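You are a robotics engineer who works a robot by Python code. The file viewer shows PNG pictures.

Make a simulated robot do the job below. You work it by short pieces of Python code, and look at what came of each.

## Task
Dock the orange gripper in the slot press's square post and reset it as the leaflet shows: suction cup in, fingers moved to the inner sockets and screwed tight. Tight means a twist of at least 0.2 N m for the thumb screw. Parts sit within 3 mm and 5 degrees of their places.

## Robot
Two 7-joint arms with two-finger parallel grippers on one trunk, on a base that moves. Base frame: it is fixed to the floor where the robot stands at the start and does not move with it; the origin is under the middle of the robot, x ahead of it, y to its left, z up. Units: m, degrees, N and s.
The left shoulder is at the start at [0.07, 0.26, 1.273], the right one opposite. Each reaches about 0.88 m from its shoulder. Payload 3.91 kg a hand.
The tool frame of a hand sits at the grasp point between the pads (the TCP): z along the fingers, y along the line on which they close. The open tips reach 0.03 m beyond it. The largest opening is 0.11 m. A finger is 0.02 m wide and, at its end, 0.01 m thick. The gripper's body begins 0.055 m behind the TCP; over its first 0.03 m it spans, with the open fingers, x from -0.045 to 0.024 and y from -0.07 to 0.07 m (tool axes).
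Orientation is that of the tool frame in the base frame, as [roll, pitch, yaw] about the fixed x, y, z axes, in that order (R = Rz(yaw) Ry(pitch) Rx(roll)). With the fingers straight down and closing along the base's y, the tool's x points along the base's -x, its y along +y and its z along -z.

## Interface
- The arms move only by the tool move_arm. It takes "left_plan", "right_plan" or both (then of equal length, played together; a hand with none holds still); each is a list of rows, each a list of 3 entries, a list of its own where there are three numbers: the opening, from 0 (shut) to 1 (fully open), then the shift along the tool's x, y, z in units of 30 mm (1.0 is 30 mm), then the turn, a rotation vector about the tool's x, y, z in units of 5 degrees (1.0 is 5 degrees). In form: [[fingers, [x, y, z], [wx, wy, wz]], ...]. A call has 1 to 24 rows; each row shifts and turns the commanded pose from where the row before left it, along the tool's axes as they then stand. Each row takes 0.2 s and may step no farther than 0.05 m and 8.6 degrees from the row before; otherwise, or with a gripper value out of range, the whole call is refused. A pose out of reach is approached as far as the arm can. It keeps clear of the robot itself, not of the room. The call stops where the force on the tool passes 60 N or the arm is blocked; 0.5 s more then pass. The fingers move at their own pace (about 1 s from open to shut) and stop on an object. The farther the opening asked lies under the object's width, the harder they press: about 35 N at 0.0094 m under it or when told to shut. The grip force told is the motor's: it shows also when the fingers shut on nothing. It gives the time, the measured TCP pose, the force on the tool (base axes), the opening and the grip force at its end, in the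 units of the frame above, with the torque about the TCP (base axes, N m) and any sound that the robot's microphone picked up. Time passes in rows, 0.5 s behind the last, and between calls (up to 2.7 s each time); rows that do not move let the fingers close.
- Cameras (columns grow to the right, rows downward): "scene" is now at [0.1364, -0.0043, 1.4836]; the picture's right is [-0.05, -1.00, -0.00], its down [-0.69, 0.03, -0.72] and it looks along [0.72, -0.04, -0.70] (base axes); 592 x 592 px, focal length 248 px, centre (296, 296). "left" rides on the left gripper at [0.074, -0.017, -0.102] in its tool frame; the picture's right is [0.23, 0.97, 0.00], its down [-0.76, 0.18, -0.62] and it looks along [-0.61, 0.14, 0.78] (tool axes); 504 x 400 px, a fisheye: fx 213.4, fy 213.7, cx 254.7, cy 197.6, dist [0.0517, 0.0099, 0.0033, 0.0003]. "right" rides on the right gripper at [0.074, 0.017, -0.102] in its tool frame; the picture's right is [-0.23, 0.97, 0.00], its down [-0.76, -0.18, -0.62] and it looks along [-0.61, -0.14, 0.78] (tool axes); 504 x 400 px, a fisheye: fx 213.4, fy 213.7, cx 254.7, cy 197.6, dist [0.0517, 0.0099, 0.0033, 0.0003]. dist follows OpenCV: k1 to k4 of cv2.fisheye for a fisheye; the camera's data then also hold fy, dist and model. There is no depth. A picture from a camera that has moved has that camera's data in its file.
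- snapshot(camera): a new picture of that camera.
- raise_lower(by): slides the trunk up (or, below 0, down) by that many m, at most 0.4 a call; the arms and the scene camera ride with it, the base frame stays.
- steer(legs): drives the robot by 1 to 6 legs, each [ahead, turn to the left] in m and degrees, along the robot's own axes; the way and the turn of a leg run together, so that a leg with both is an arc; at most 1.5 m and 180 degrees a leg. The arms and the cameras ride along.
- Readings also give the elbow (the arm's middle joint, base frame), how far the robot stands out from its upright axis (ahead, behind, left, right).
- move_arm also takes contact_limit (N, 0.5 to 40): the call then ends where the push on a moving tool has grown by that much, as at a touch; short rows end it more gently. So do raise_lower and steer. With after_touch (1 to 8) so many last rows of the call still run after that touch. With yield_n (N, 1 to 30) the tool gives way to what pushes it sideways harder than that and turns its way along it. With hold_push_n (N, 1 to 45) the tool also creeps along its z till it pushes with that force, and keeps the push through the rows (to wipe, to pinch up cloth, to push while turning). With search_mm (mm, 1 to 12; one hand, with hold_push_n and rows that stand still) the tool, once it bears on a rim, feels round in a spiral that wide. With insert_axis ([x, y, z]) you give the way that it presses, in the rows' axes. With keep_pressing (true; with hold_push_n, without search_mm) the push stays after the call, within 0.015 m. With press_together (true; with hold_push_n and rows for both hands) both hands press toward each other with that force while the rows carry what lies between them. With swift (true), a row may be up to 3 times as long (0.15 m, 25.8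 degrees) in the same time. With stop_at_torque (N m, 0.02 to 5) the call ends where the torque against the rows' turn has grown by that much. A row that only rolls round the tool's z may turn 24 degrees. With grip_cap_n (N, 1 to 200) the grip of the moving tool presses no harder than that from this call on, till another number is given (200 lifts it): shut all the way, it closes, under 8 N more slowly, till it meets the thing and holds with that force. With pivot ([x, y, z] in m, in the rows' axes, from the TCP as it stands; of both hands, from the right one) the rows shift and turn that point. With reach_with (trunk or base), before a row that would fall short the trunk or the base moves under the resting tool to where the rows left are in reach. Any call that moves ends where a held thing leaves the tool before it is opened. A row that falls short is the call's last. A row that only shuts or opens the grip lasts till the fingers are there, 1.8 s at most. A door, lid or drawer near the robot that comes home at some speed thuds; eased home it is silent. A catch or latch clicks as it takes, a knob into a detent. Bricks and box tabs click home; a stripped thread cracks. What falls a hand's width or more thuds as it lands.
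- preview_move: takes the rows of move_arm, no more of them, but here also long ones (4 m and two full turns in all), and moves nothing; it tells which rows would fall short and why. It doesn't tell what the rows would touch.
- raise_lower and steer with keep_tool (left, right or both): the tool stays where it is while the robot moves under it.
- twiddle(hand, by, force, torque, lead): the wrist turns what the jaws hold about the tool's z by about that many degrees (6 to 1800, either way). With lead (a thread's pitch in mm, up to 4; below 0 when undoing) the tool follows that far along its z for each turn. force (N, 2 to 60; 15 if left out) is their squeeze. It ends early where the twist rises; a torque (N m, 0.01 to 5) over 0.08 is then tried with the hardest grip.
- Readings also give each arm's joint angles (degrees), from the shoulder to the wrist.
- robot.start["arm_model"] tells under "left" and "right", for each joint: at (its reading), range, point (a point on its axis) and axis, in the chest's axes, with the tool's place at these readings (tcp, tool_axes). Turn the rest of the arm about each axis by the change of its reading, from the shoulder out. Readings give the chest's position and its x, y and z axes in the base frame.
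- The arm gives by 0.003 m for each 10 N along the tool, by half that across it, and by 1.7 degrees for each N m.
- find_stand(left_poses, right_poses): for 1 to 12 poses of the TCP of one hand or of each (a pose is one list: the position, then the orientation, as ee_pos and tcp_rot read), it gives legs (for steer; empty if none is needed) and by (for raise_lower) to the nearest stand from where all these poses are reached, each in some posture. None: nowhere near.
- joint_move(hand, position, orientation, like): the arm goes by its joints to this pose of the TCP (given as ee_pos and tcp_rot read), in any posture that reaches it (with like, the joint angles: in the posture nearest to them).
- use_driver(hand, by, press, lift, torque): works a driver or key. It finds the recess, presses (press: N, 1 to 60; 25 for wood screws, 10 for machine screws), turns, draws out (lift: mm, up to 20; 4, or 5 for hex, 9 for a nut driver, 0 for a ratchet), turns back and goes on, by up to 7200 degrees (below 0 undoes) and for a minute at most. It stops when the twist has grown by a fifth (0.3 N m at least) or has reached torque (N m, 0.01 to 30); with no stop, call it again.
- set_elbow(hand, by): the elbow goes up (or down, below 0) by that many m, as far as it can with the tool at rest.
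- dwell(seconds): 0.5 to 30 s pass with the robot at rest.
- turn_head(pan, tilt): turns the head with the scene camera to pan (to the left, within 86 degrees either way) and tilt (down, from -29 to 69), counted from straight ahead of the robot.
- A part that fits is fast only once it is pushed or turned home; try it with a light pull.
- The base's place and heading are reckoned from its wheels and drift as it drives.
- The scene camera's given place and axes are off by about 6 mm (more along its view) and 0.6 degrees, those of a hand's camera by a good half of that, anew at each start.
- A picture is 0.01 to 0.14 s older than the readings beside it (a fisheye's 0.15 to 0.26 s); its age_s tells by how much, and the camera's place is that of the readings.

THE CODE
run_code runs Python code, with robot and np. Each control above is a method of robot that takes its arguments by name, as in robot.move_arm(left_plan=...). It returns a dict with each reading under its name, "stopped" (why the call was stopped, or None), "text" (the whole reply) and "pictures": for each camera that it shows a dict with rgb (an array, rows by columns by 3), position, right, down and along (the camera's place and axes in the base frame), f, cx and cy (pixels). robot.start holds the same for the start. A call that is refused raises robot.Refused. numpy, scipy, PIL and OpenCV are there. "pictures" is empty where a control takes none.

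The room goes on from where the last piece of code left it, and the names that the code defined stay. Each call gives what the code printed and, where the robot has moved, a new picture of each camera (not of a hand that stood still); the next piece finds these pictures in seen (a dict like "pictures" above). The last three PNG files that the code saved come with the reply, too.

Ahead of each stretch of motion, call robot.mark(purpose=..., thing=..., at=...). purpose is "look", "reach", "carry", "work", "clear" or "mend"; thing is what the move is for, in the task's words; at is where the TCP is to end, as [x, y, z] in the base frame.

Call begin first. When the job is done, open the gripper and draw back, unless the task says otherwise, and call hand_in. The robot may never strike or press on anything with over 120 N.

Request:
begin()

```text
The code runs in /workdir/runs/start0.
t: 0.0
left_ee_pos: [0.3073, 0.0758, 1.1876]
left_tcp_rot: [180.0, 0.0, 180.0]
left_wrist_force: [-0.2, -0.3, -0.4]
left_ft_torque: [0.0, 0.02, -0.03]
left_width: 0.11
left_gripper_force: 0.0
left_joint angles: [126.1, 12.2, -86.1, 137.5, -69.1, 31.4, -137.5]
left_elbow: [0.3729, 0.3109, 1.4965]
right_ee_pos: [0.3459, -0.1742, 1.202]
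right_tcp_rot: [179.9, 0.0, -180.0]
right_wrist_force: [-0.2, -0.4, -0.1]
right_ft_torque: [-0.03, 0.0, -0.01]
right_width: 0.11
right_gripper_force: 0.0
right_joint angles: [129.6, 30.0, -92.1, 139.1, -73.7, 35.3, -156.4]
right_elbow: [0.3345, -0.4241, 1.4903]
trunk travel left (down, up): [-0.783, 0.157]
robot x, y, heading: [0.0067, 0.001, 0.3]
stands out: [0.457, 0.284, 0.382, 0.487]
chest position: [0.0004, -0.0004, 1.2728]
chest axes: [[1.0, 0.0, -0.0001], [0.0, 1.0, 0.0001], [0.0001, -0.0001, 1.0]]
head pan, tilt: [-2.8, 44.1]
at 0 s; pictures: scene, right, left
```

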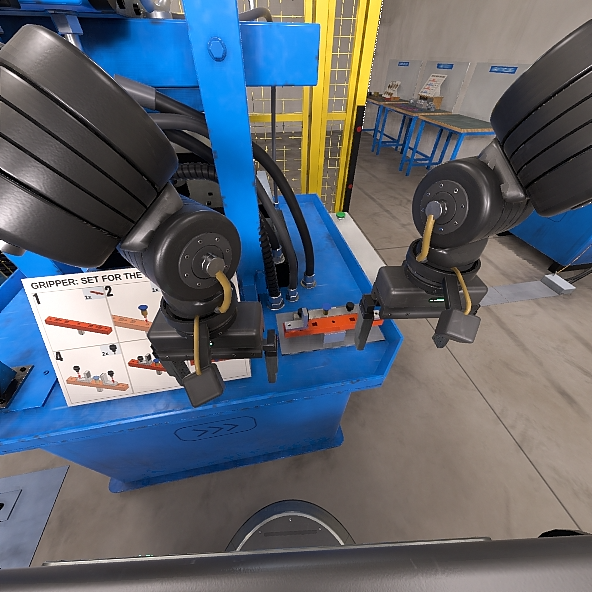

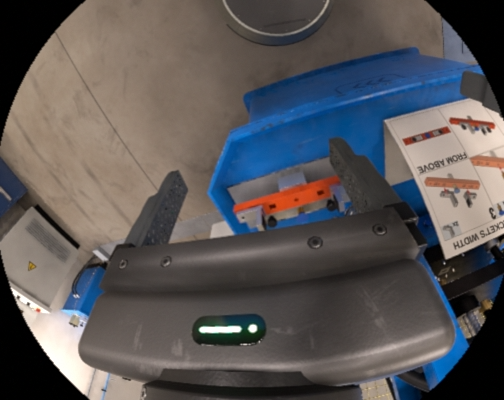

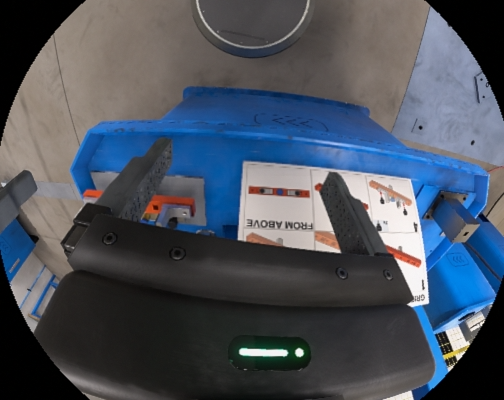

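```python
from PIL import Image
import cv2
print(robot.start.keys())
for k,v in robot.start.items():
    if k not in('pictures','text'): print(k,v)
P=robot.start['pictures']
for k,v in P.items():
    print(k,{a:b for a,b in v.items() if a!='rgb'})
def crop(p,box,s,name):
    im=Image.fromarray(p['rgb'] if isinstance(p,dict) else p).crop(box)
    im=im.resize((int(im.width*s),int(im.height*s)),Image.BICUBIC); im.save(name)
crop(P['scene'],(0,250,270,430),4.5,'a.png')
crop(P['scene'],(260,280,410,380),8,'b.png')
crop(P['right'],(200,80,504,280),4,'c.png')
```

```text
dict_keys(['stopped', 'text', 't', 'left_ee_pos', 'left_tcp_rot', 'left_wrist_force', 'left_ft_torque', 'left_width', 'left_gripper_force', 'left_joint angles', 'left_elbow', 'right_ee_pos', 'right_tcp_rot', 'right_wrist_force', 'right_ft_torque', 'right_width', 'right_gripper_force', 'right_joint angles', 'right_elbow', 'trunk travel left (down, up)', 'robot x, y, heading', 'stands out', 'chest position', 'chest axes', 'head pan, tilt', 'pictures', 'arm_model'])
stopped None
t 0.0
left_ee_pos [0.3073, 0.0758, 1.1876]
left_tcp_rot [180.0, 0.0, 180.0]
left_wrist_force [-0.2, -0.3, -0.4]
left_ft_torque [0.0, 0.02, -0.03]
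left_width 0.11
left_gripper_force 0.0
left_joint angles [126.1, 12.2, -86.1, 137.5, -69.1, 31.4, -137.5]
left_elbow [0.3729, 0.3109, 1.4965]
right_ee_pos [0.3459, -0.1742, 1.202]
right_tcp_rot [179.9, 0.0, -180.0]
right_wrist_force [-0.2, -0.4, -0.1]
right_ft_torque [-0.03, 0.0, -0.01]
right_width 0.11
right_gripper_force 0.0
right_joint angles [129.6, 30.0, -92.1, 139.1, -73.7, 35.3, -156.4]
right_elbow [0.3345, -0.4241, 1.4903]
trunk travel left (down, up) [-0.783, 0.157]
robot x, y, heading [0.0067, 0.001, 0.3]
stands out [0.457, 0.284, 0.382, 0.487]
chest position [0.0004, -0.0004, 1.2728]
chest axes [[1.0, 0.0, -0.0001], [0.0, 1.0, 0.0001], [0.0001, -0.0001, 1.0]]
head pan, tilt [-2.8, 44.1]
arm_model {'left': {'at': [126.15, 12.17, -86.11, 137.46, -69.1, 31.43, -137.49], 'range': [[-66.0, 170.0], [-23.0, 147.0], [-147.0, 147.0], [2.0, 144.0], [-84.0, 84.0], [-115.0, 115.0], [-172.0, 172.0]], 'point': [[0.0698, 0.1879, 0.0001], [0.0698, 0.2602, 0.0001], [0.1594, 0.2842, 0.0655], [0.3725, 0.3098, 0.2238], [0.2774, 0.1028, 0.1695], [0.3072, 0.0755, 0.1033], [0.3072, 0.0754, 0.0483]], 'axis': [[0.0, -1.0, 0.0001], [-0.59, 0.0, 0.8074], [-0.7893, -0.2108, -0.5767], [0.6001, -0.0664, -0.7971], [-0.6293, 0.576, -0.5218], [0.6754, 0.7375, -0.0005], [0.0, 0.0006, 1.0]], 'slides': [False, False, False, False, False, False, False], 'tcp': [0.3072, 0.0754, -0.0867], 'tool_axes': [[-1.0, -0.0005, 0.0], [-0.0005, 1.0, -0.0006], [0.0, -0.0006, -1.0]]}, 'right': {'at': [129.57, 30.02, -92.15, 139.08, -73.73, 35.31, -156.35], 'range': [[-66.0, 170.0], [-23.0, 147.0], [-147.0, 147.0], [2.0, 144.0], [-84.0, 84.0], [-115.0, 115.0], [-172.0, 172.0]], 'point': [[0.0698, -0.1877, 0.0001], [0.0698, -0.2601, 0.0001], [0.1456, -0.3169, 0.0627], [0.335, -0.4225, 0.2178], [0.3034, -0.1932, 0.1831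], [0.3446, -0.1751, 0.12], [0.3447, -0.175, 0.065]], 'axis': [[0.0, -1.0, 0.0001], [0.6371, 0.0, -0.7708], [0.6674, -0.5003, 0.5517], [-0.6222, 0.0325, 0.7822], [0.7464, 0.3261, 0.5802], [-0.401, 0.9161, 0.0011], [0.002, 0.002, -1.0]], 'slides': [False, False, False, False, False, False, False], 'tcp': [0.3449, -0.1747, -0.07], 'tool_axes': [[-1.0, 0.0001, -0.002], [0.0001, 1.0, 0.002], [0.002, 0.002, -1.0]]}}
scene {'position': array([ 0.1364, -0.0043,  1.4836]), 'right': array([-4.880e-02, -9.988e-01, -1.000e-04]), 'down': array([-0.6947,  0.034 , -0.7185]), 'along': array([ 0.7177, -0.035 , -0.6955]), 'f': 248.5, 'cx': 296.0, 'cy': 296.0, 'age_s': 0.11}
right {'position': array([ 0.2728, -0.1594,  1.3034]), 'right': array([0.2274, 0.9738, 0.0024]), 'down': array([ 0.76  , -0.179 ,  0.6248]), 'along': array([ 0.6088, -0.1402, -0.7808]), 'f': 213.4, 'cx': 254.7, 'cy': 197.6, 'fy': 213.7, 'dist': array([0.0517, 0.0099, 0.0033, 0.0003]), 'model': 'fisheye', 'age_s': 0.179}
left {'position': array([0.2339, 0.0577, 1.2874]), 'right': array([-2.285e-01,  9.735e-01, -2.000e-04]), 'down': array([0.7618, 0.179 , 0.6227]), 'along': array([ 0.6062,  0.1421, -0.7825]), 'f': 213.4, 'cx': 254.7, 'cy': 197.6, 'fy': 213.7, 'dist': array([0.0517, 0.0099, 0.0033, 0.0003]), 'model': 'fisheye', 'age_s': 0.184}
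at 0 s; pictures: a.png, b.png, c.png
```

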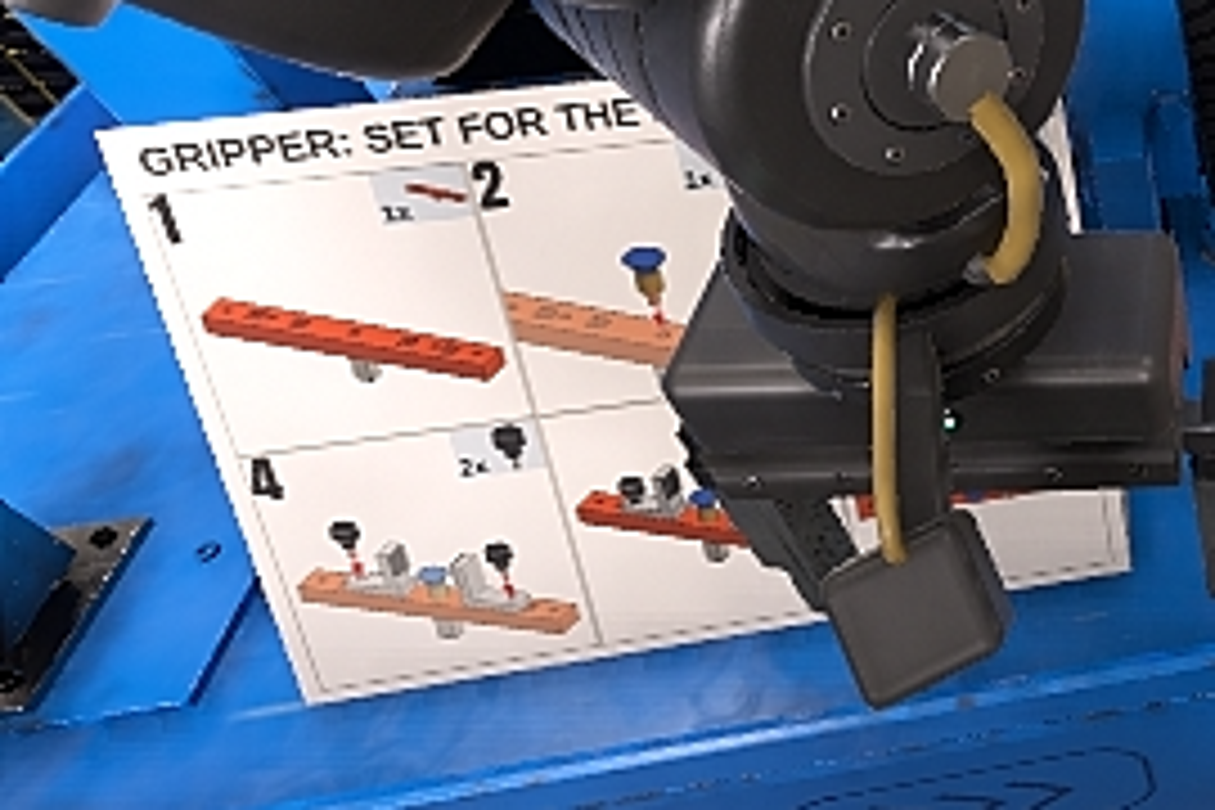

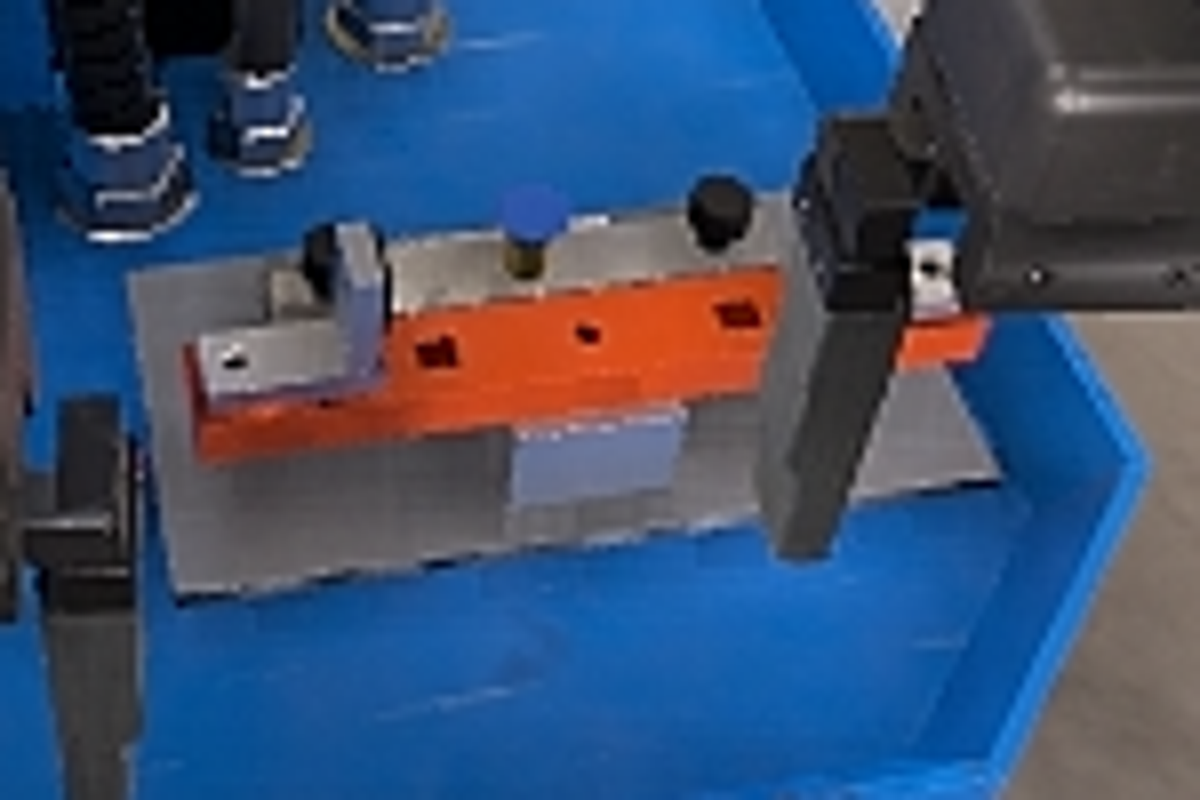

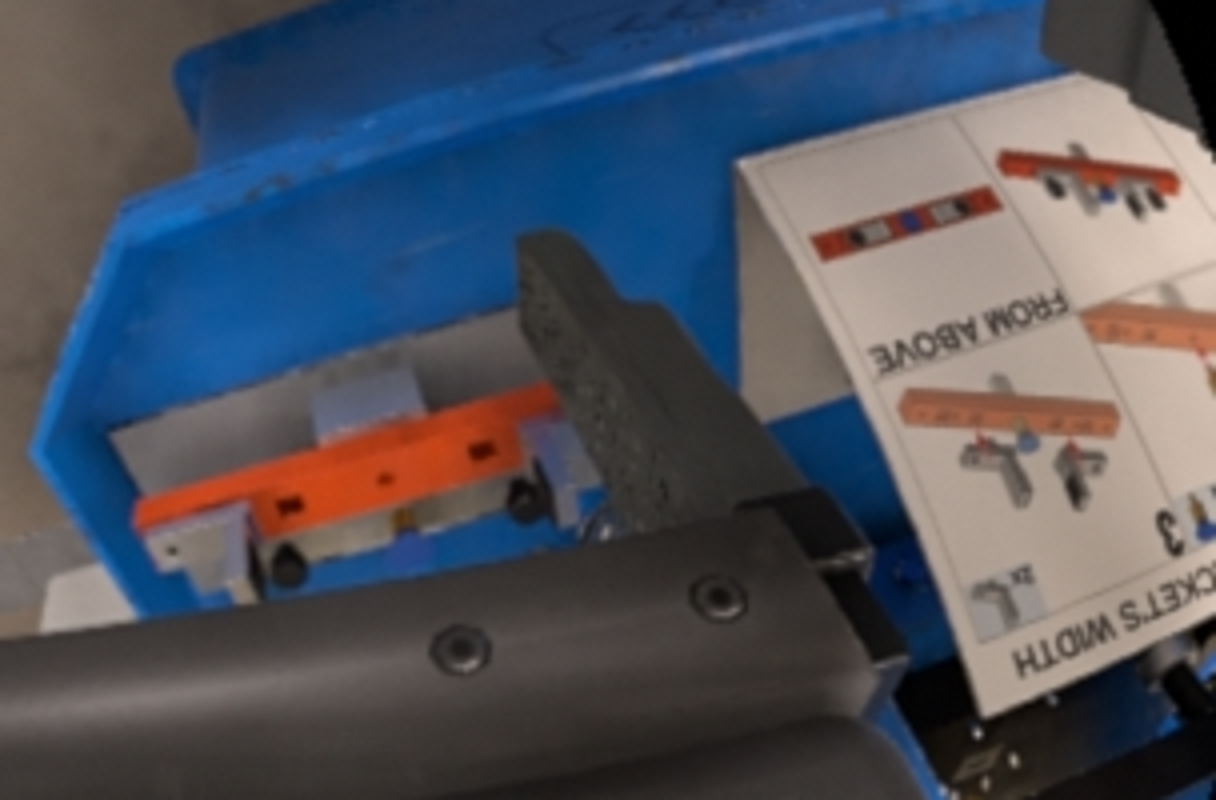

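```python
def crop(p,box,s,name,rot=0):
    im=Image.fromarray(p['rgb'] if isinstance(p,dict) else p).crop(box)
    im=im.resize((int(im.width*s),int(im.height*s)),Image.BICUBIC)
    if rot: im=im.rotate(rot,expand=True)
    im.save(name)
crop(P['left'],(230,130,504,330),4.5,'a.png',180)
crop(P['right'],(370,85,504,270),6,'b.png',180)
crop(P['scene'],(0,0,592,592),2,'c.png')
```

```text
at 0 s; pictures: a.png, b.png, c.png
```

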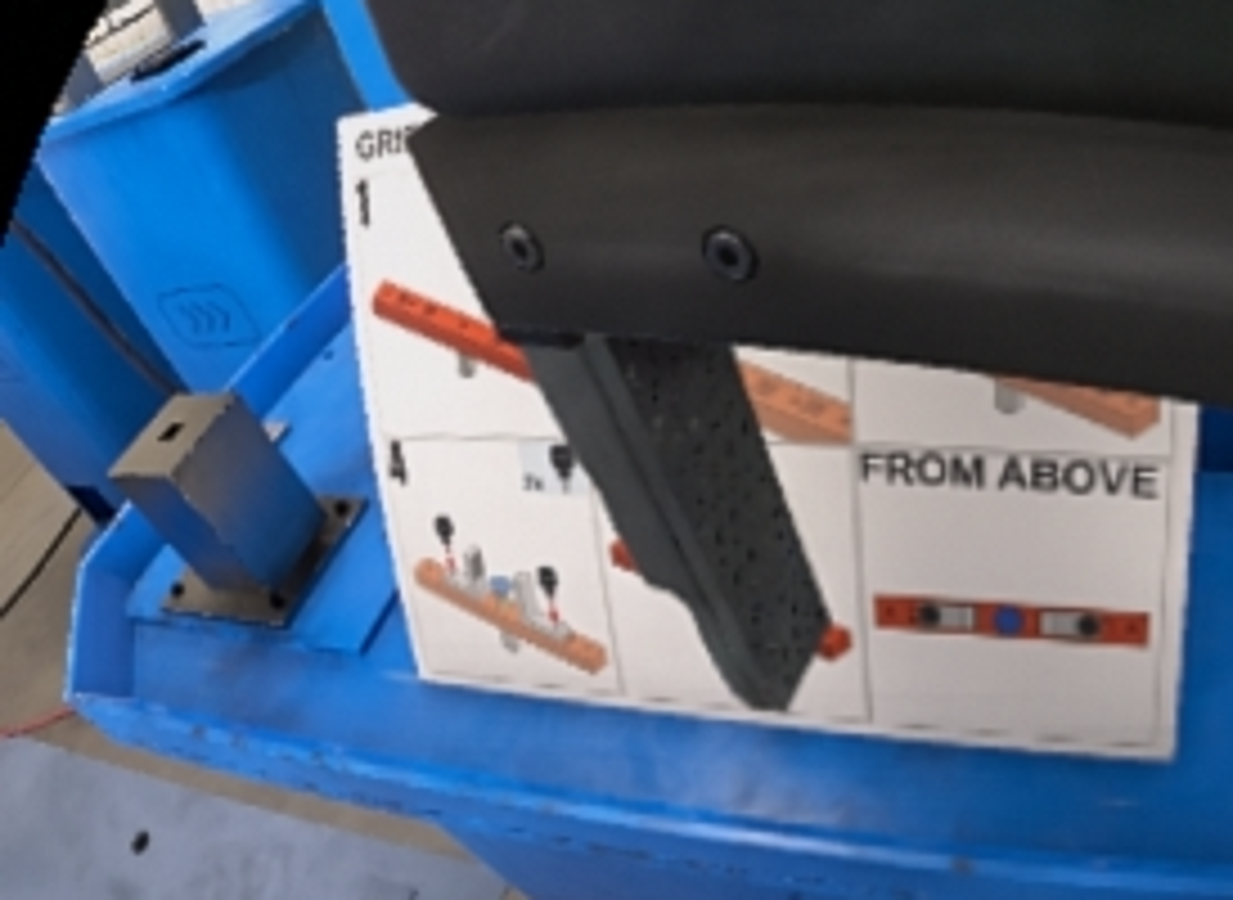

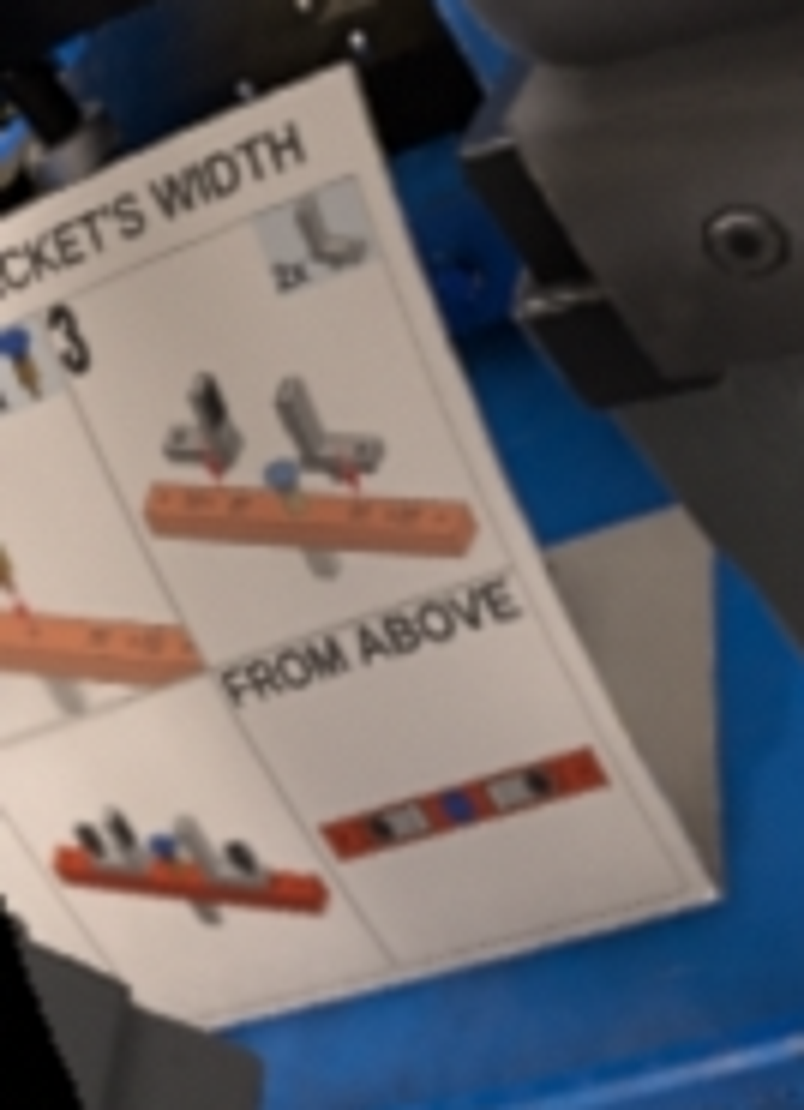

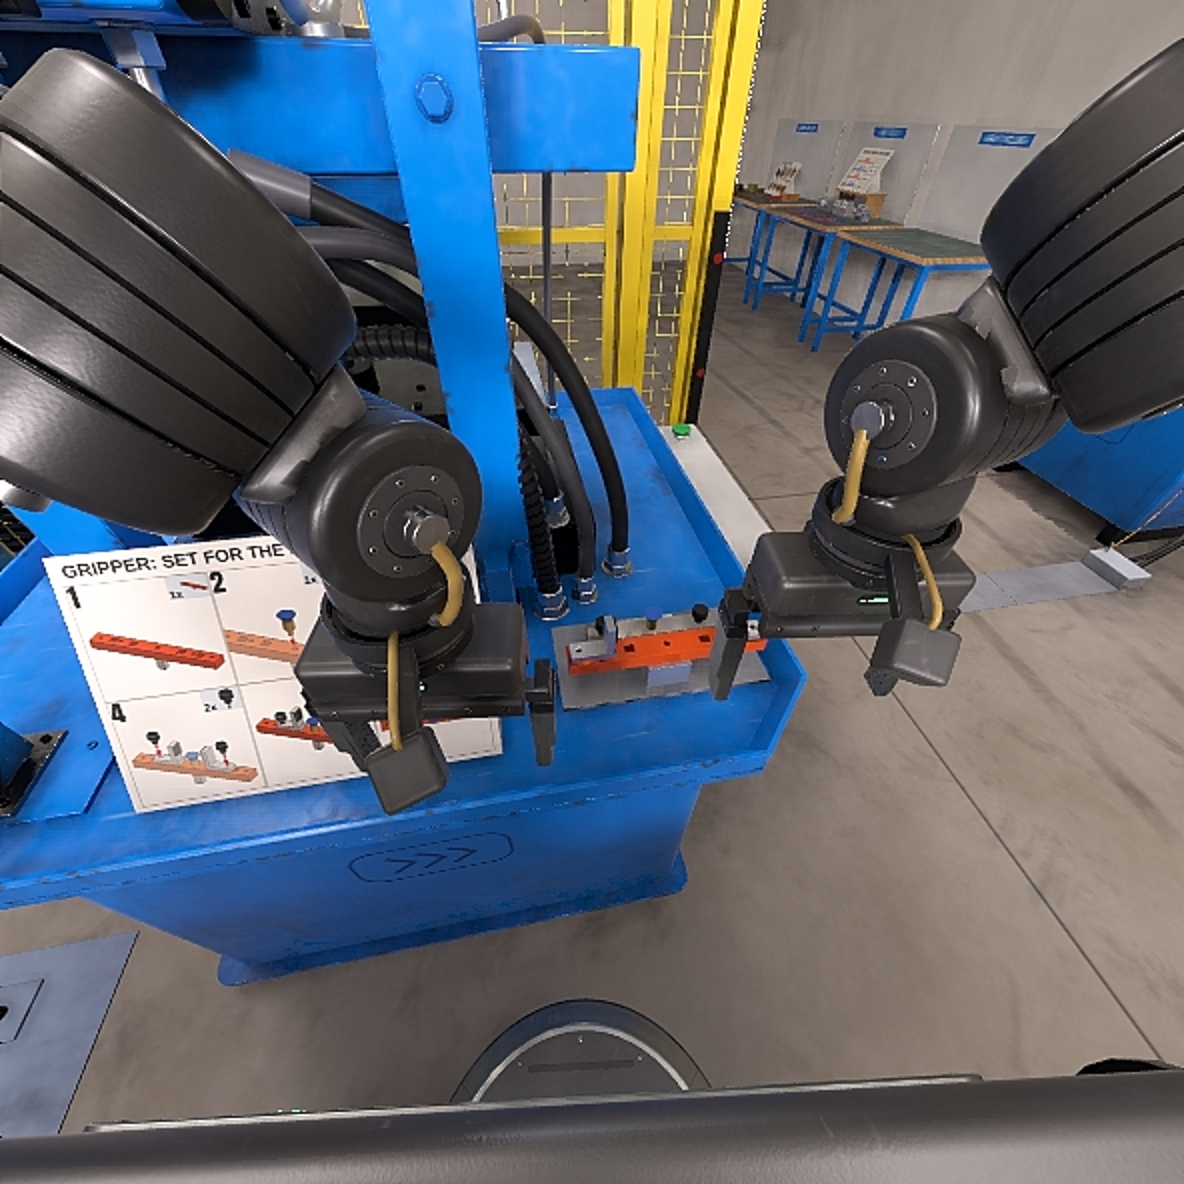

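```python
from scipy.spatial.transform import Rotation as Rot
from scipy.optimize import least_squares
def ray(p,u,v):
    x=(u-p['cx'])/p['f']; y=(v-p['cy'])/p.get('fy',p['f'])
    if p.get('model')=='fisheye':
        td=np.hypot(x,y); k=p['dist']; t=td
        for _ in range(20):
            t=t-(t*(1+k[0]*t**2+k[1]*t**4+k[2]*t**6+k[3]*t**8)-td)/(1+3*k[0]*t**2+5*k[1]*t**4+7*k[2]*t**6+9*k[3]*t**8)
        s=np.sin(t)/max(td,1e-9); d=np.array([x*s,y*s,np.cos(t)])
    else:
        d=np.array([x,y,1.]); d/=np.linalg.norm(d)
    w=d[0]*np.array(p['right'])+d[1]*np.array(p['down'])+d[2]*np.array(p['along'])
    return np.array(p['position']),w/np.linalg.norm(w)
def proj(p,X):
    X=np.asarray(X,float); d=X-np.array(p['position'])
    x=d@np.array(p['right']); y=d@np.array(p['down']); z=d@np.array(p['along'])
    if p.get('model')=='fisheye':
        r=np.hypot(x,y); t=np.arctan2(r,z); k=p['dist']
        td=t*(1+k[0]*t**2+k[1]*t**4+k[2]*t**6+k[3]*t**8)
        return np.stack([p['cx']+p['f']*td*x/np.maximum(r,1e-9),p['cy']+p['fy']*td*y/np.maximum(r,1e-9)],-1)
    return np.stack([p['cx']+p['f']*x/z,p['cy']+p['f']*y/z],-1)
def tri(*obs):
    A=np.zeros((3,3));b=np.zeros(3);rs=[]
    for p,u,v in obs:
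        o,d=ray(p,u,v); M=np.eye(3)-np.outer(d,d); A+=M;b+=M@o; rs.append((o,M))
    X=np.linalg.solve(A,b)
    return X.round(4),[round(float(np.linalg.norm(M@(X-o))),4) for o,M in rs]
def onz(p,u,v,z):
    o,d=ray(p,u,v); return o+d*(z-o[2])/d[2]
np.set_printoptions(suppress=True,precision=4)
S,R_,L=P['scene'],P['right'],P['left']
sc=lambda x,y:(S,260+x/8,280+y/8)
rc=lambda x,y:(R_,200+x/4,80+y/4)
lc=lambda x,y:(L,504-x/4.5,330-y/4.5)
print('centre hole',tri(sc(587,333),rc(386,479)))
print('inner L',tri(sc(437,353),rc(483,451)))
print('inner R',tri(sc(738,315),rc(289,504)))
print('screw R',tri(sc(720,202),rc(290,572)))
print('cup',tri(sc(533,212),rc(408,553)))
print('mat corner FR',tri(sc(1000,481),rc(108,433)))
print('leaflet BR',tri((S,1128/4.5,250+568/4.5),rc(735,160),lc(1173,758)))
print('leaflet BL',tri((S,305/4.5,250+702/4.5),rc(1080,72),lc(420,680)))
print('post plate',tri((S,152/4.5,250+518/4.5),lc(362,500)))
print('post plate',tri((S,35/4.5,250+710/4.5),lc(285,626)))
for z in (0.9,0.95,1.0,1.05): print(onz(*lc(170,431),z))
```

```text
centre hole (array([ 0.5945, -0.1349,  0.9293]), [0.0015, 0.0015])
inner L (array([ 0.5821, -0.0788,  0.9358]), [0.0018, 0.0018])
inner R (array([ 0.6057, -0.1933,  0.9229]), [0.0015, 0.0015])
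screw R (array([ 0.6815, -0.205 ,  0.9038]), [0.0013, 0.0013])
cup (array([ 0.668 , -0.1263,  0.9173]), [0.0005, 0.0005])
mat corner FR (array([ 0.5935, -0.3114,  0.8298]), [0.0009, 0.0009])
leaflet BR (array([0.4535, 0.0894, 0.8901]), [0.0081, 0.0036, 0.0052])
leaflet BL (array([0.5355, 0.8258, 0.5501]), [0.0198, 0.045, 0.0534])
post plate (array([0.4994, 0.6549, 0.9069]), [0.0068, 0.0068])
post plate (array([0.3942, 0.6426, 0.9014]), [0.0057, 0.0057])
[0.5226 0.9923 0.9   ]
[0.4853 0.8717 0.95  ]
[0.4481 0.7511 1.    ]
[0.4108 0.6304 1.05  ]
at 0 s; pictures: none, as the robot has not moved
```

```python
robot.mark(purpose="look",thing="slot press's square post",at=[0.3073,0.0758,1.1876])
r=robot.turn_head(pan=45,tilt=38)
print(r['text'])
S2=robot.snapshot(camera='scene')['pictures']['scene']
crop(S2,(0,0,592,592),2,'c.png')
```

```text
t: 1.6
left_ee_pos: [0.3073, 0.0758, 1.1876]
left_tcp_rot: [180.0, 0.0, 180.0]
left_wrist_force: [-0.1, 0.0, -0.2]
left_ft_torque: [0.0, 0.02, 0.03]
left_width: 0.11
left_gripper_force: 0.0
left_joint angles: [126.1, 12.2, -86.1, 137.5, -69.1, 31.4, -137.5]
left_elbow: [0.3729, 0.3109, 1.4965]
right_ee_pos: [0.3459, -0.1742, 1.202]
right_tcp_rot: [179.9, 0.0, -180.0]
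right_wrist_force: [-0.1, 0.1, 0.1]
right_ft_torque: [0.0, -0.01, -0.01]
right_width: 0.11
right_gripper_force: 0.1
right_joint angles: [129.6, 30.0, -92.1, 139.1, -73.7, 35.3, -156.4]
right_elbow: [0.3345, -0.4241, 1.4903]
trunk travel left (down, up): [-0.783, 0.157]
robot x, y, heading: [0.0067, 0.001, 0.3]
stands out: [0.457, 0.284, 0.382, 0.487]
chest position: [0.0004, -0.0004, 1.2728]
chest axes: [[1.0, 0.0, -0.0002], [0.0, 1.0, 0.0001], [0.0002, -0.0001, 1.0]]
head pan, tilt: [45.0, 38.0]
at 2 s; pictures: scene, c.png
```

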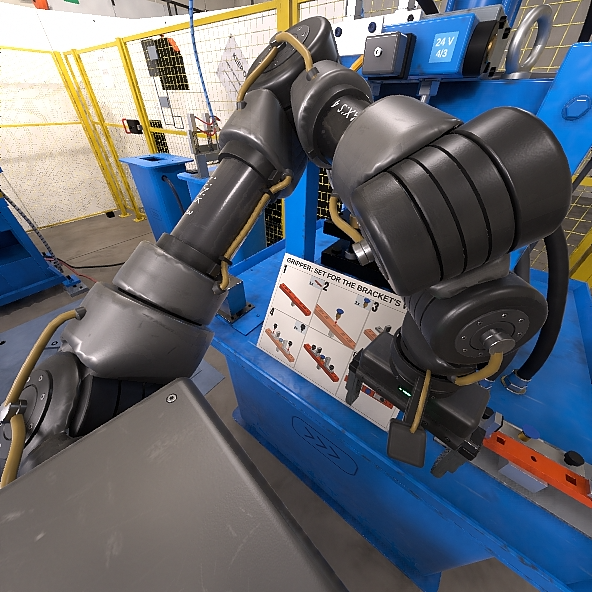

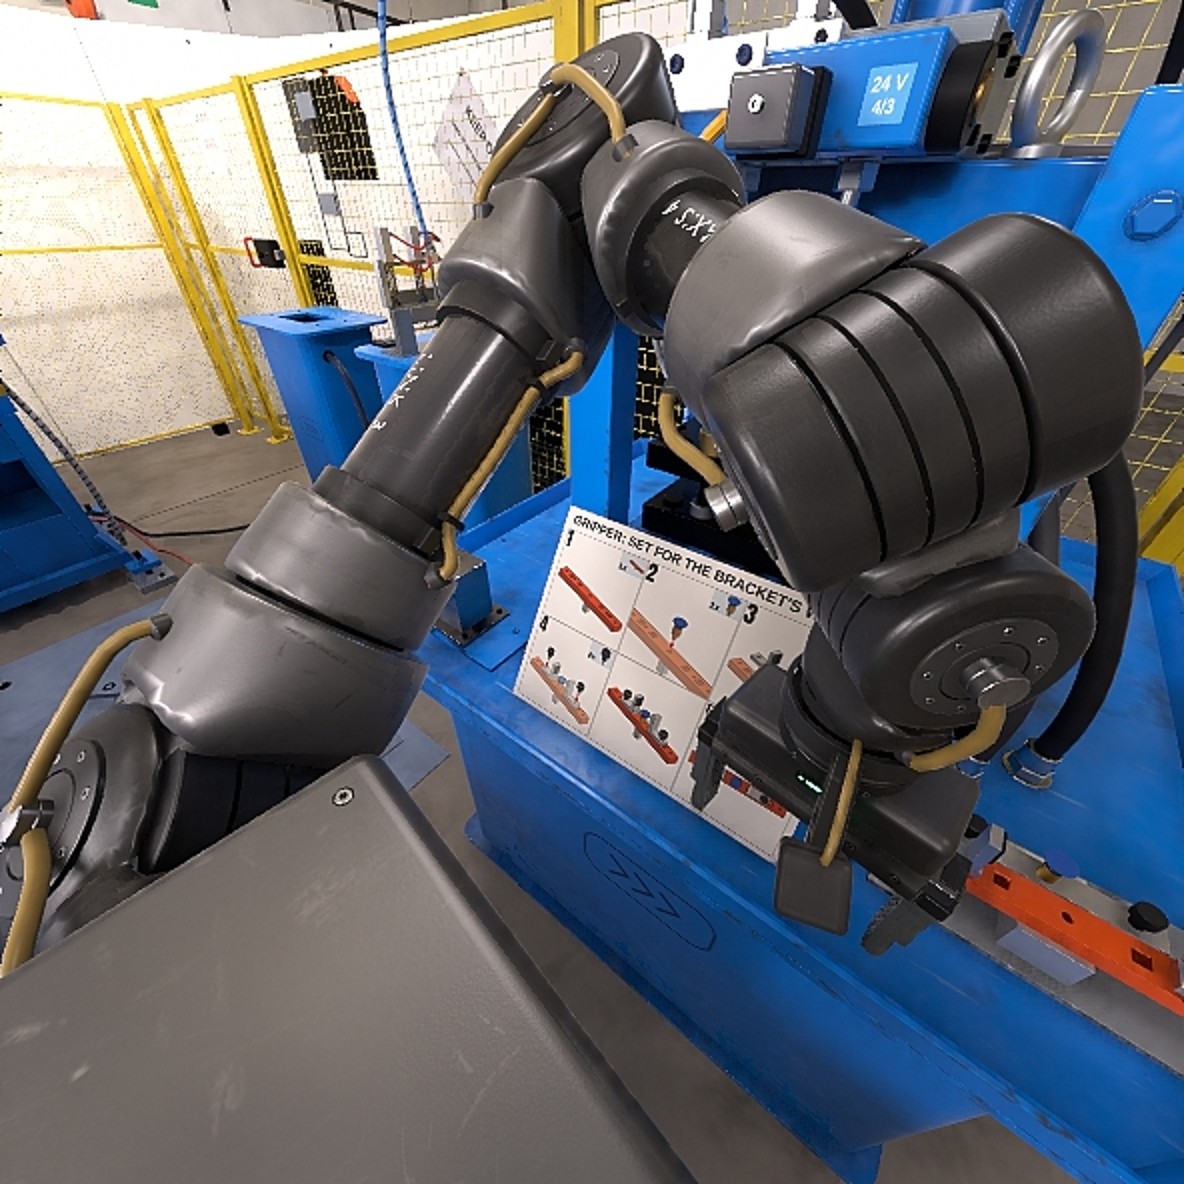

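```python
def snap(cam,n=4):
    ps=[robot.snapshot(camera=cam)['pictures'][cam] for _ in range(n)]
    p=dict(ps[-1]); p['rgb']=np.mean([q['rgb'].astype(float) for q in ps],0).round().astype(np.uint8)
    return p
S2=snap('scene'); L=snap('left'); R_=snap('right')
print({a:b for a,b in S2.items() if a!='rgb'})
crop(S2,(200,240,410,430),6,'a.png')
crop(L,(410,170,500,260),12,'b.png',180)
crop(S2,(470,390,592,520),9,'c.png')
print(robot.snapshot(camera='left')['text'])
```

```text
{'position': array([0.1146, 0.0642, 1.493 ]), 'right': array([ 0.7068, -0.7074, -0.0002]), 'down': array([-0.4354, -0.4348, -0.7882]), 'along': array([ 0.5576,  0.5572, -0.6154]), 'f': 248.5, 'cx': 296.0, 'cy': 296.0, 'age_s': 0.132}
taken
at 2 s; pictures: a.png, b.png, c.png
```

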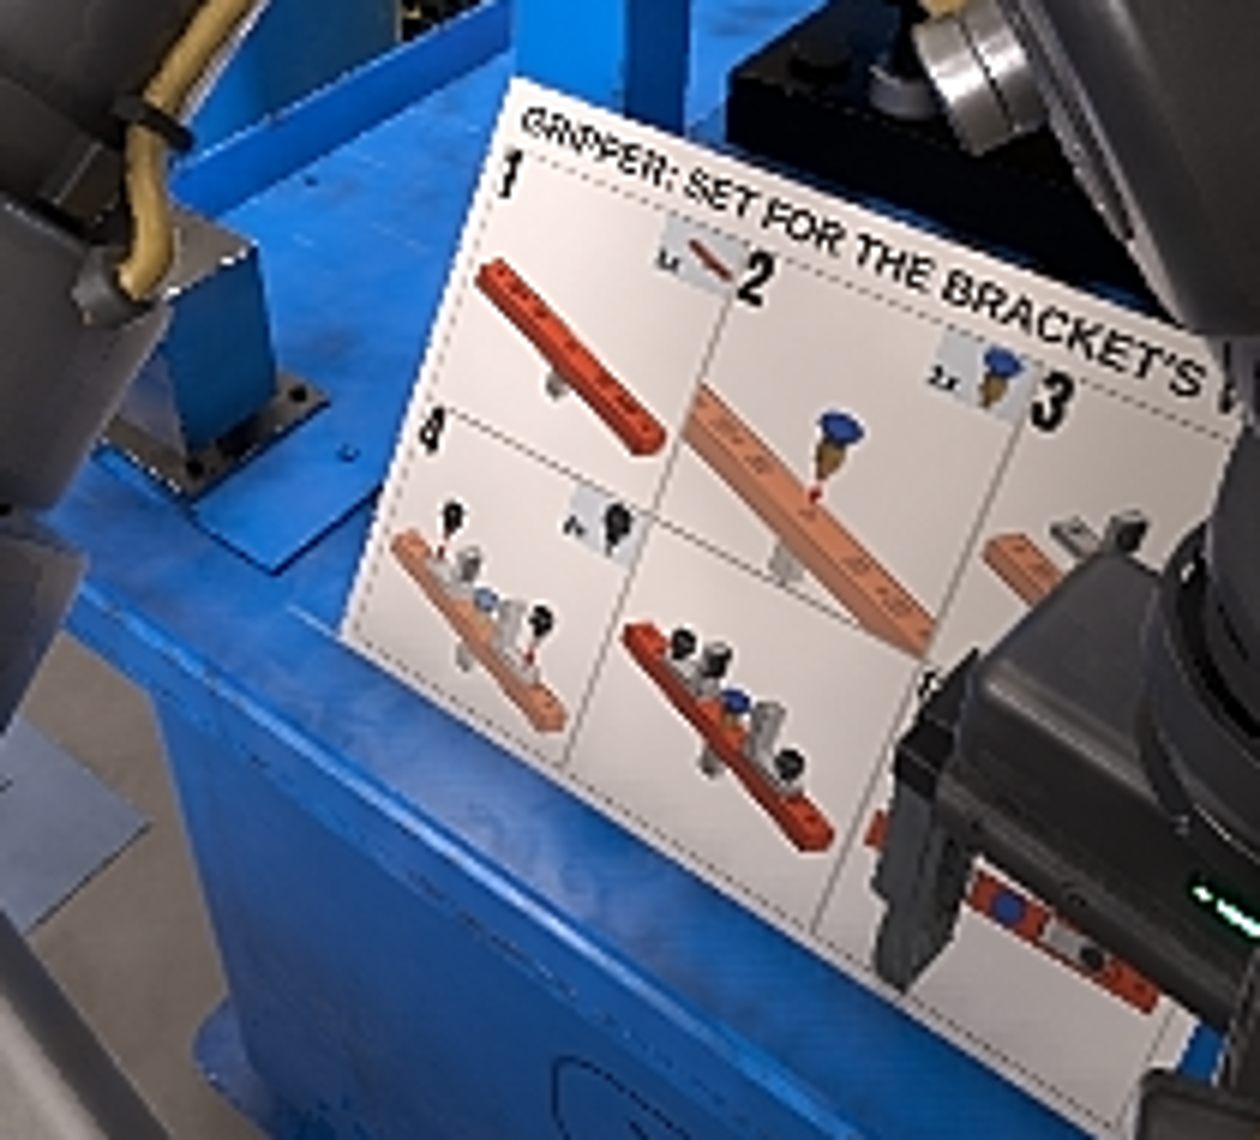

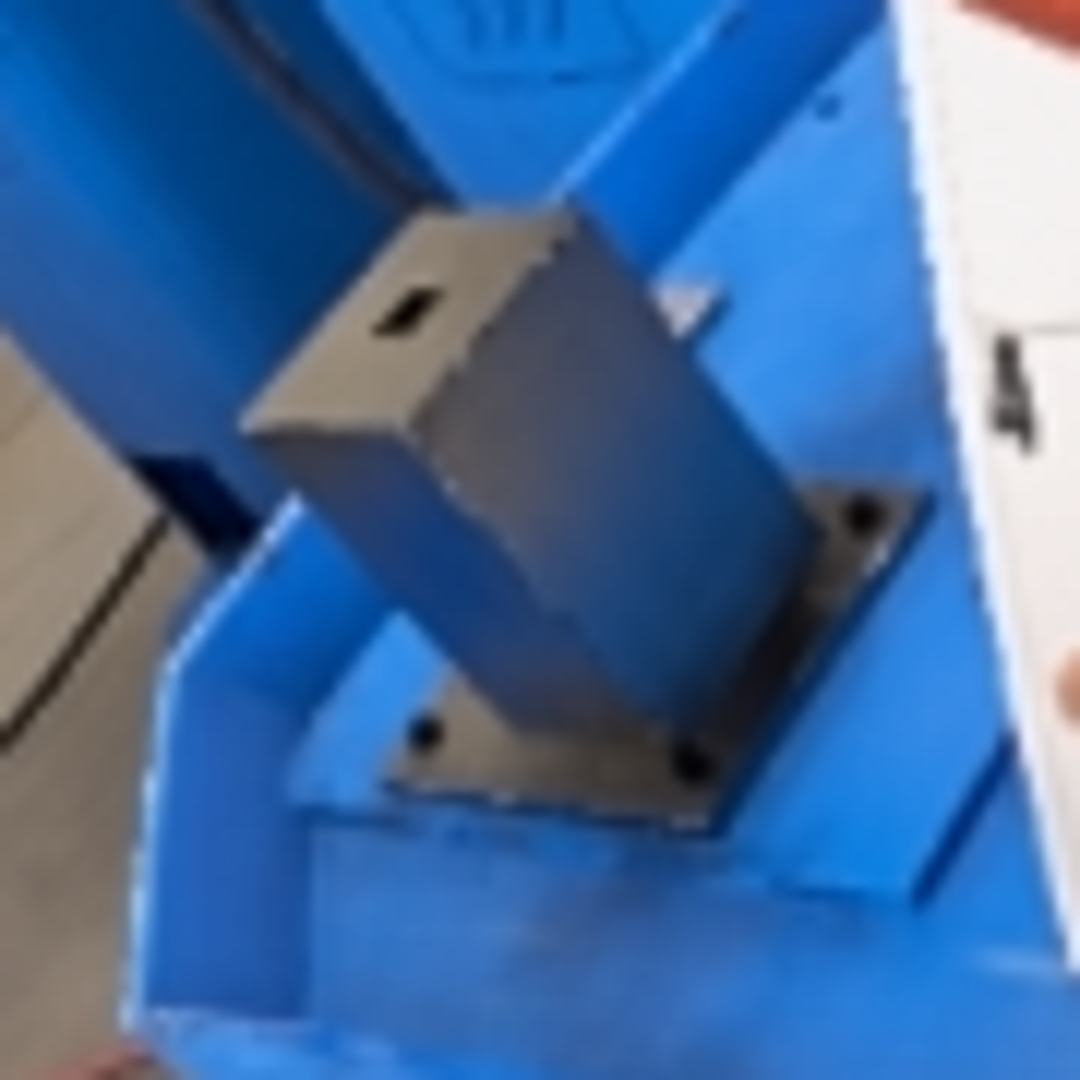

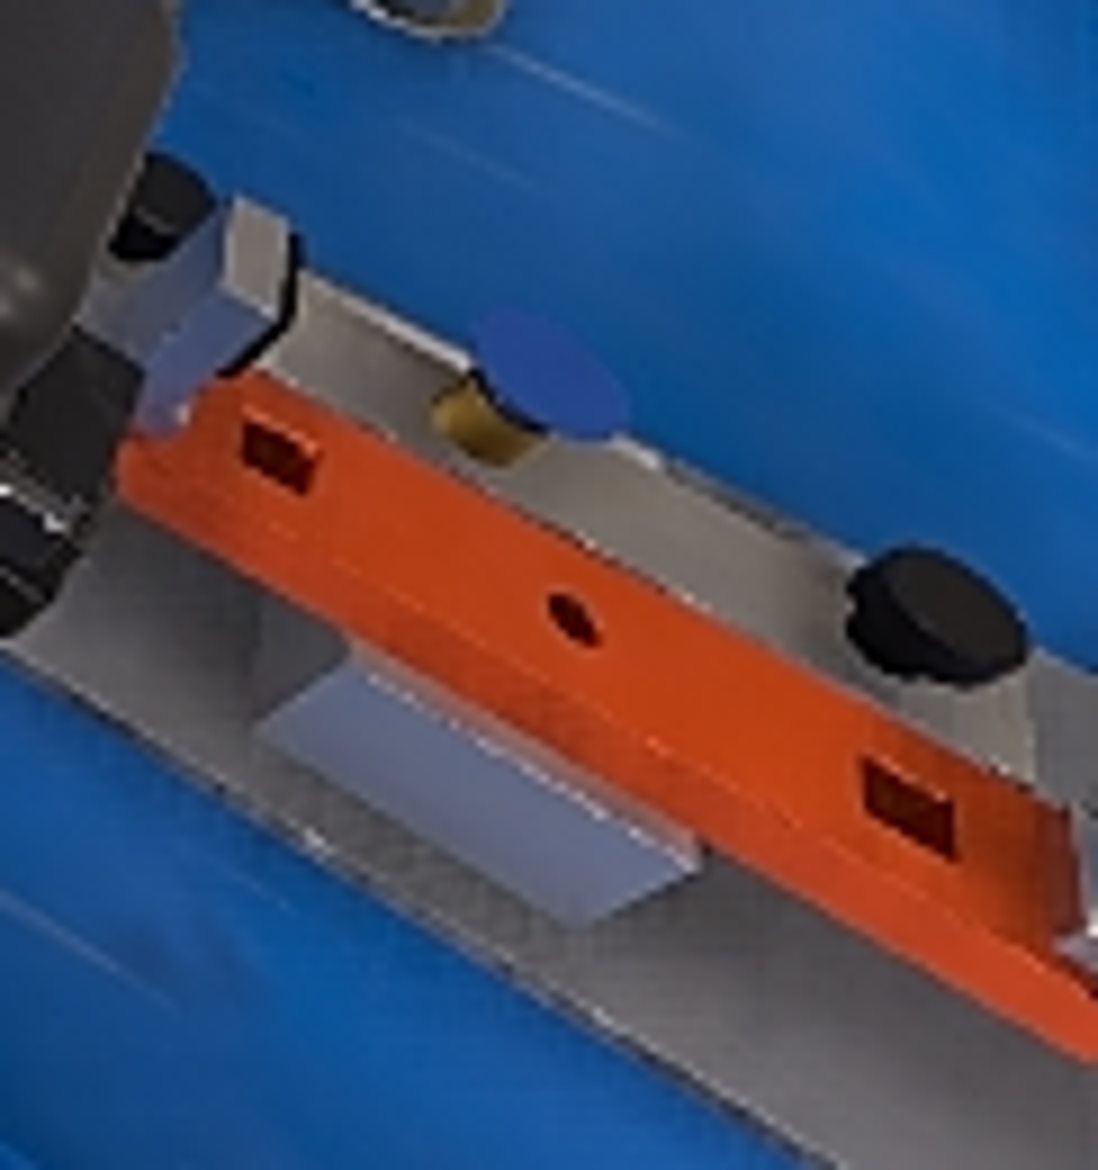

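```python
s2=lambda x,y:(S2,200+x/6-.5,240+y/6-.5)
l2=lambda x,y:(L,500-x/12-.5,260-y/12-.5)
s1=lambda x,y:(S,x/4.5-.5,250+y/4.5-.5)
print('bolt FR',tri(s2(298,393),l2(861,513),s1(105,538)))
print('bolt NR',tri(s2(196,468),l2(692,764),s1(8,680)))
print('plate FR',tri(s2(328,398),l2(932,487),s1(152,518)))
print('top FR',tri(s2(258,245),l2(572,207)))
print('plate blue corner',tri(s2(276,572),l2(917,900),s1(190,704)))
print('leaflet TL',tri(s2(515,75),s1(95,130),lc(338,118)))
print('leaflet BL',tri(s2(342,636),s1(305,702),lc(420,680)))
for z in (0.98,1.0,1.02):
    print(z,[onz(*l2(*q),z) for q in [(243,428), (410,428), (572,207), (415,210),(372,335),(412,335),(445,288),(410,288)]])
s3=lambda x,y:(S2,470+x/9-.5,390+y/9-.5)
sc=lambda x,y:(S,260+x/8-.5,280+y/8-.5)
rc=lambda x,y:(R_,200+x/4-.5,80+y/4-.5)
print('centre hole',tri(sc(587,333),rc(386,479),s3(573,618)),tri(sc(587,333),s3(573,618)))
print('inner L',tri(sc(437,353),rc(483,451),s3(278,455)))
print('inner R',tri(sc(738,315),rc(289,504),s3(908,808)))
print('screw R',tri(sc(720,202),rc(290,572),s3(955,605)))
print('cup',tri(sc(533,212),rc(408,553),s3(552,372)))
crop(L,(70,160,220,250),8,'a.png',180)
crop(R_,(220,160,360,245),9,'b.png',180)
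```

```text
bolt FR (array([0.5035, 0.704 , 0.8825]), [0.0013, 0.0064, 0.0077])
bolt NR (array([0.4145, 0.6832, 0.8897]), [0.0012, 0.0074, 0.0085])
plate FR (array([0.5208, 0.6952, 0.8746]), [0.0027, 0.0051, 0.0078])
top FR (array([0.4794, 0.6889, 1.0124]), [0.0024, 0.0024])
plate blue corner (array([0.4084, 0.6005, 0.8675]), [0.0007, 0.0067, 0.0073])
leaflet TL (array([0.5494, 0.5397, 1.1542]), [0.0029, 0.0045, 0.0018])
leaflet BL (array([0.4008, 0.5283, 0.8785]), [0.0009, 0.008, 0.0072])
0.98 [array([0.4135, 0.8194, 0.98  ]), array([0.4262, 0.7386, 0.98  ]), array([0.5048, 0.7604, 0.98  ]), array([0.4956, 0.839 , 0.98  ]), array([0.451 , 0.7977, 0.98  ]), array([0.4537, 0.7779, 0.98  ]), array([0.4707, 0.7837, 0.98  ]), array([0.4685, 0.8012, 0.98  ])]
1.0 [array([0.4018, 0.7699, 1.    ]), array([0.4137, 0.6943, 1.    ]), array([0.4872, 0.7146, 1.    ]), array([0.4786, 0.7882, 1.    ]), array([0.4369, 0.7496, 1.    ]), array([0.4394, 0.731 , 1.    ]), array([0.4553, 0.7364, 1.    ]), array([0.4533, 0.7529, 1.    ])]
1.02 [array([0.3901, 0.7203, 1.02  ]), array([0.4012, 0.65  , 1.02  ]), array([0.4695, 0.6689, 1.02  ]), array([0.4616, 0.7374, 1.02  ]), array([0.4228, 0.7014, 1.02  ]), array([0.4251, 0.6842, 1.02  ]), array([0.4399, 0.6892, 1.02  ]), array([0.438 , 0.7045, 1.02  ])]
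centre hole (array([ 0.5921, -0.1353,  0.9295]), [0.0051, 0.0012, 0.0039]) (array([ 0.5693, -0.1269,  0.9577]), [0.0042, 0.0042])
inner L (array([ 0.5811, -0.0792,  0.9343]), [0.0053, 0.0015, 0.0038])
inner R (array([ 0.6014, -0.1932,  0.9254]), [0.0052, 0.0014, 0.0039])
screw R (array([ 0.6751, -0.2046,  0.9084]), [0.0052, 0.0017, 0.0036])
cup (array([ 0.6662, -0.1269,  0.9167]), [0.0044, 0.0006, 0.004])
at 2 s; pictures: a.png, b.png
```

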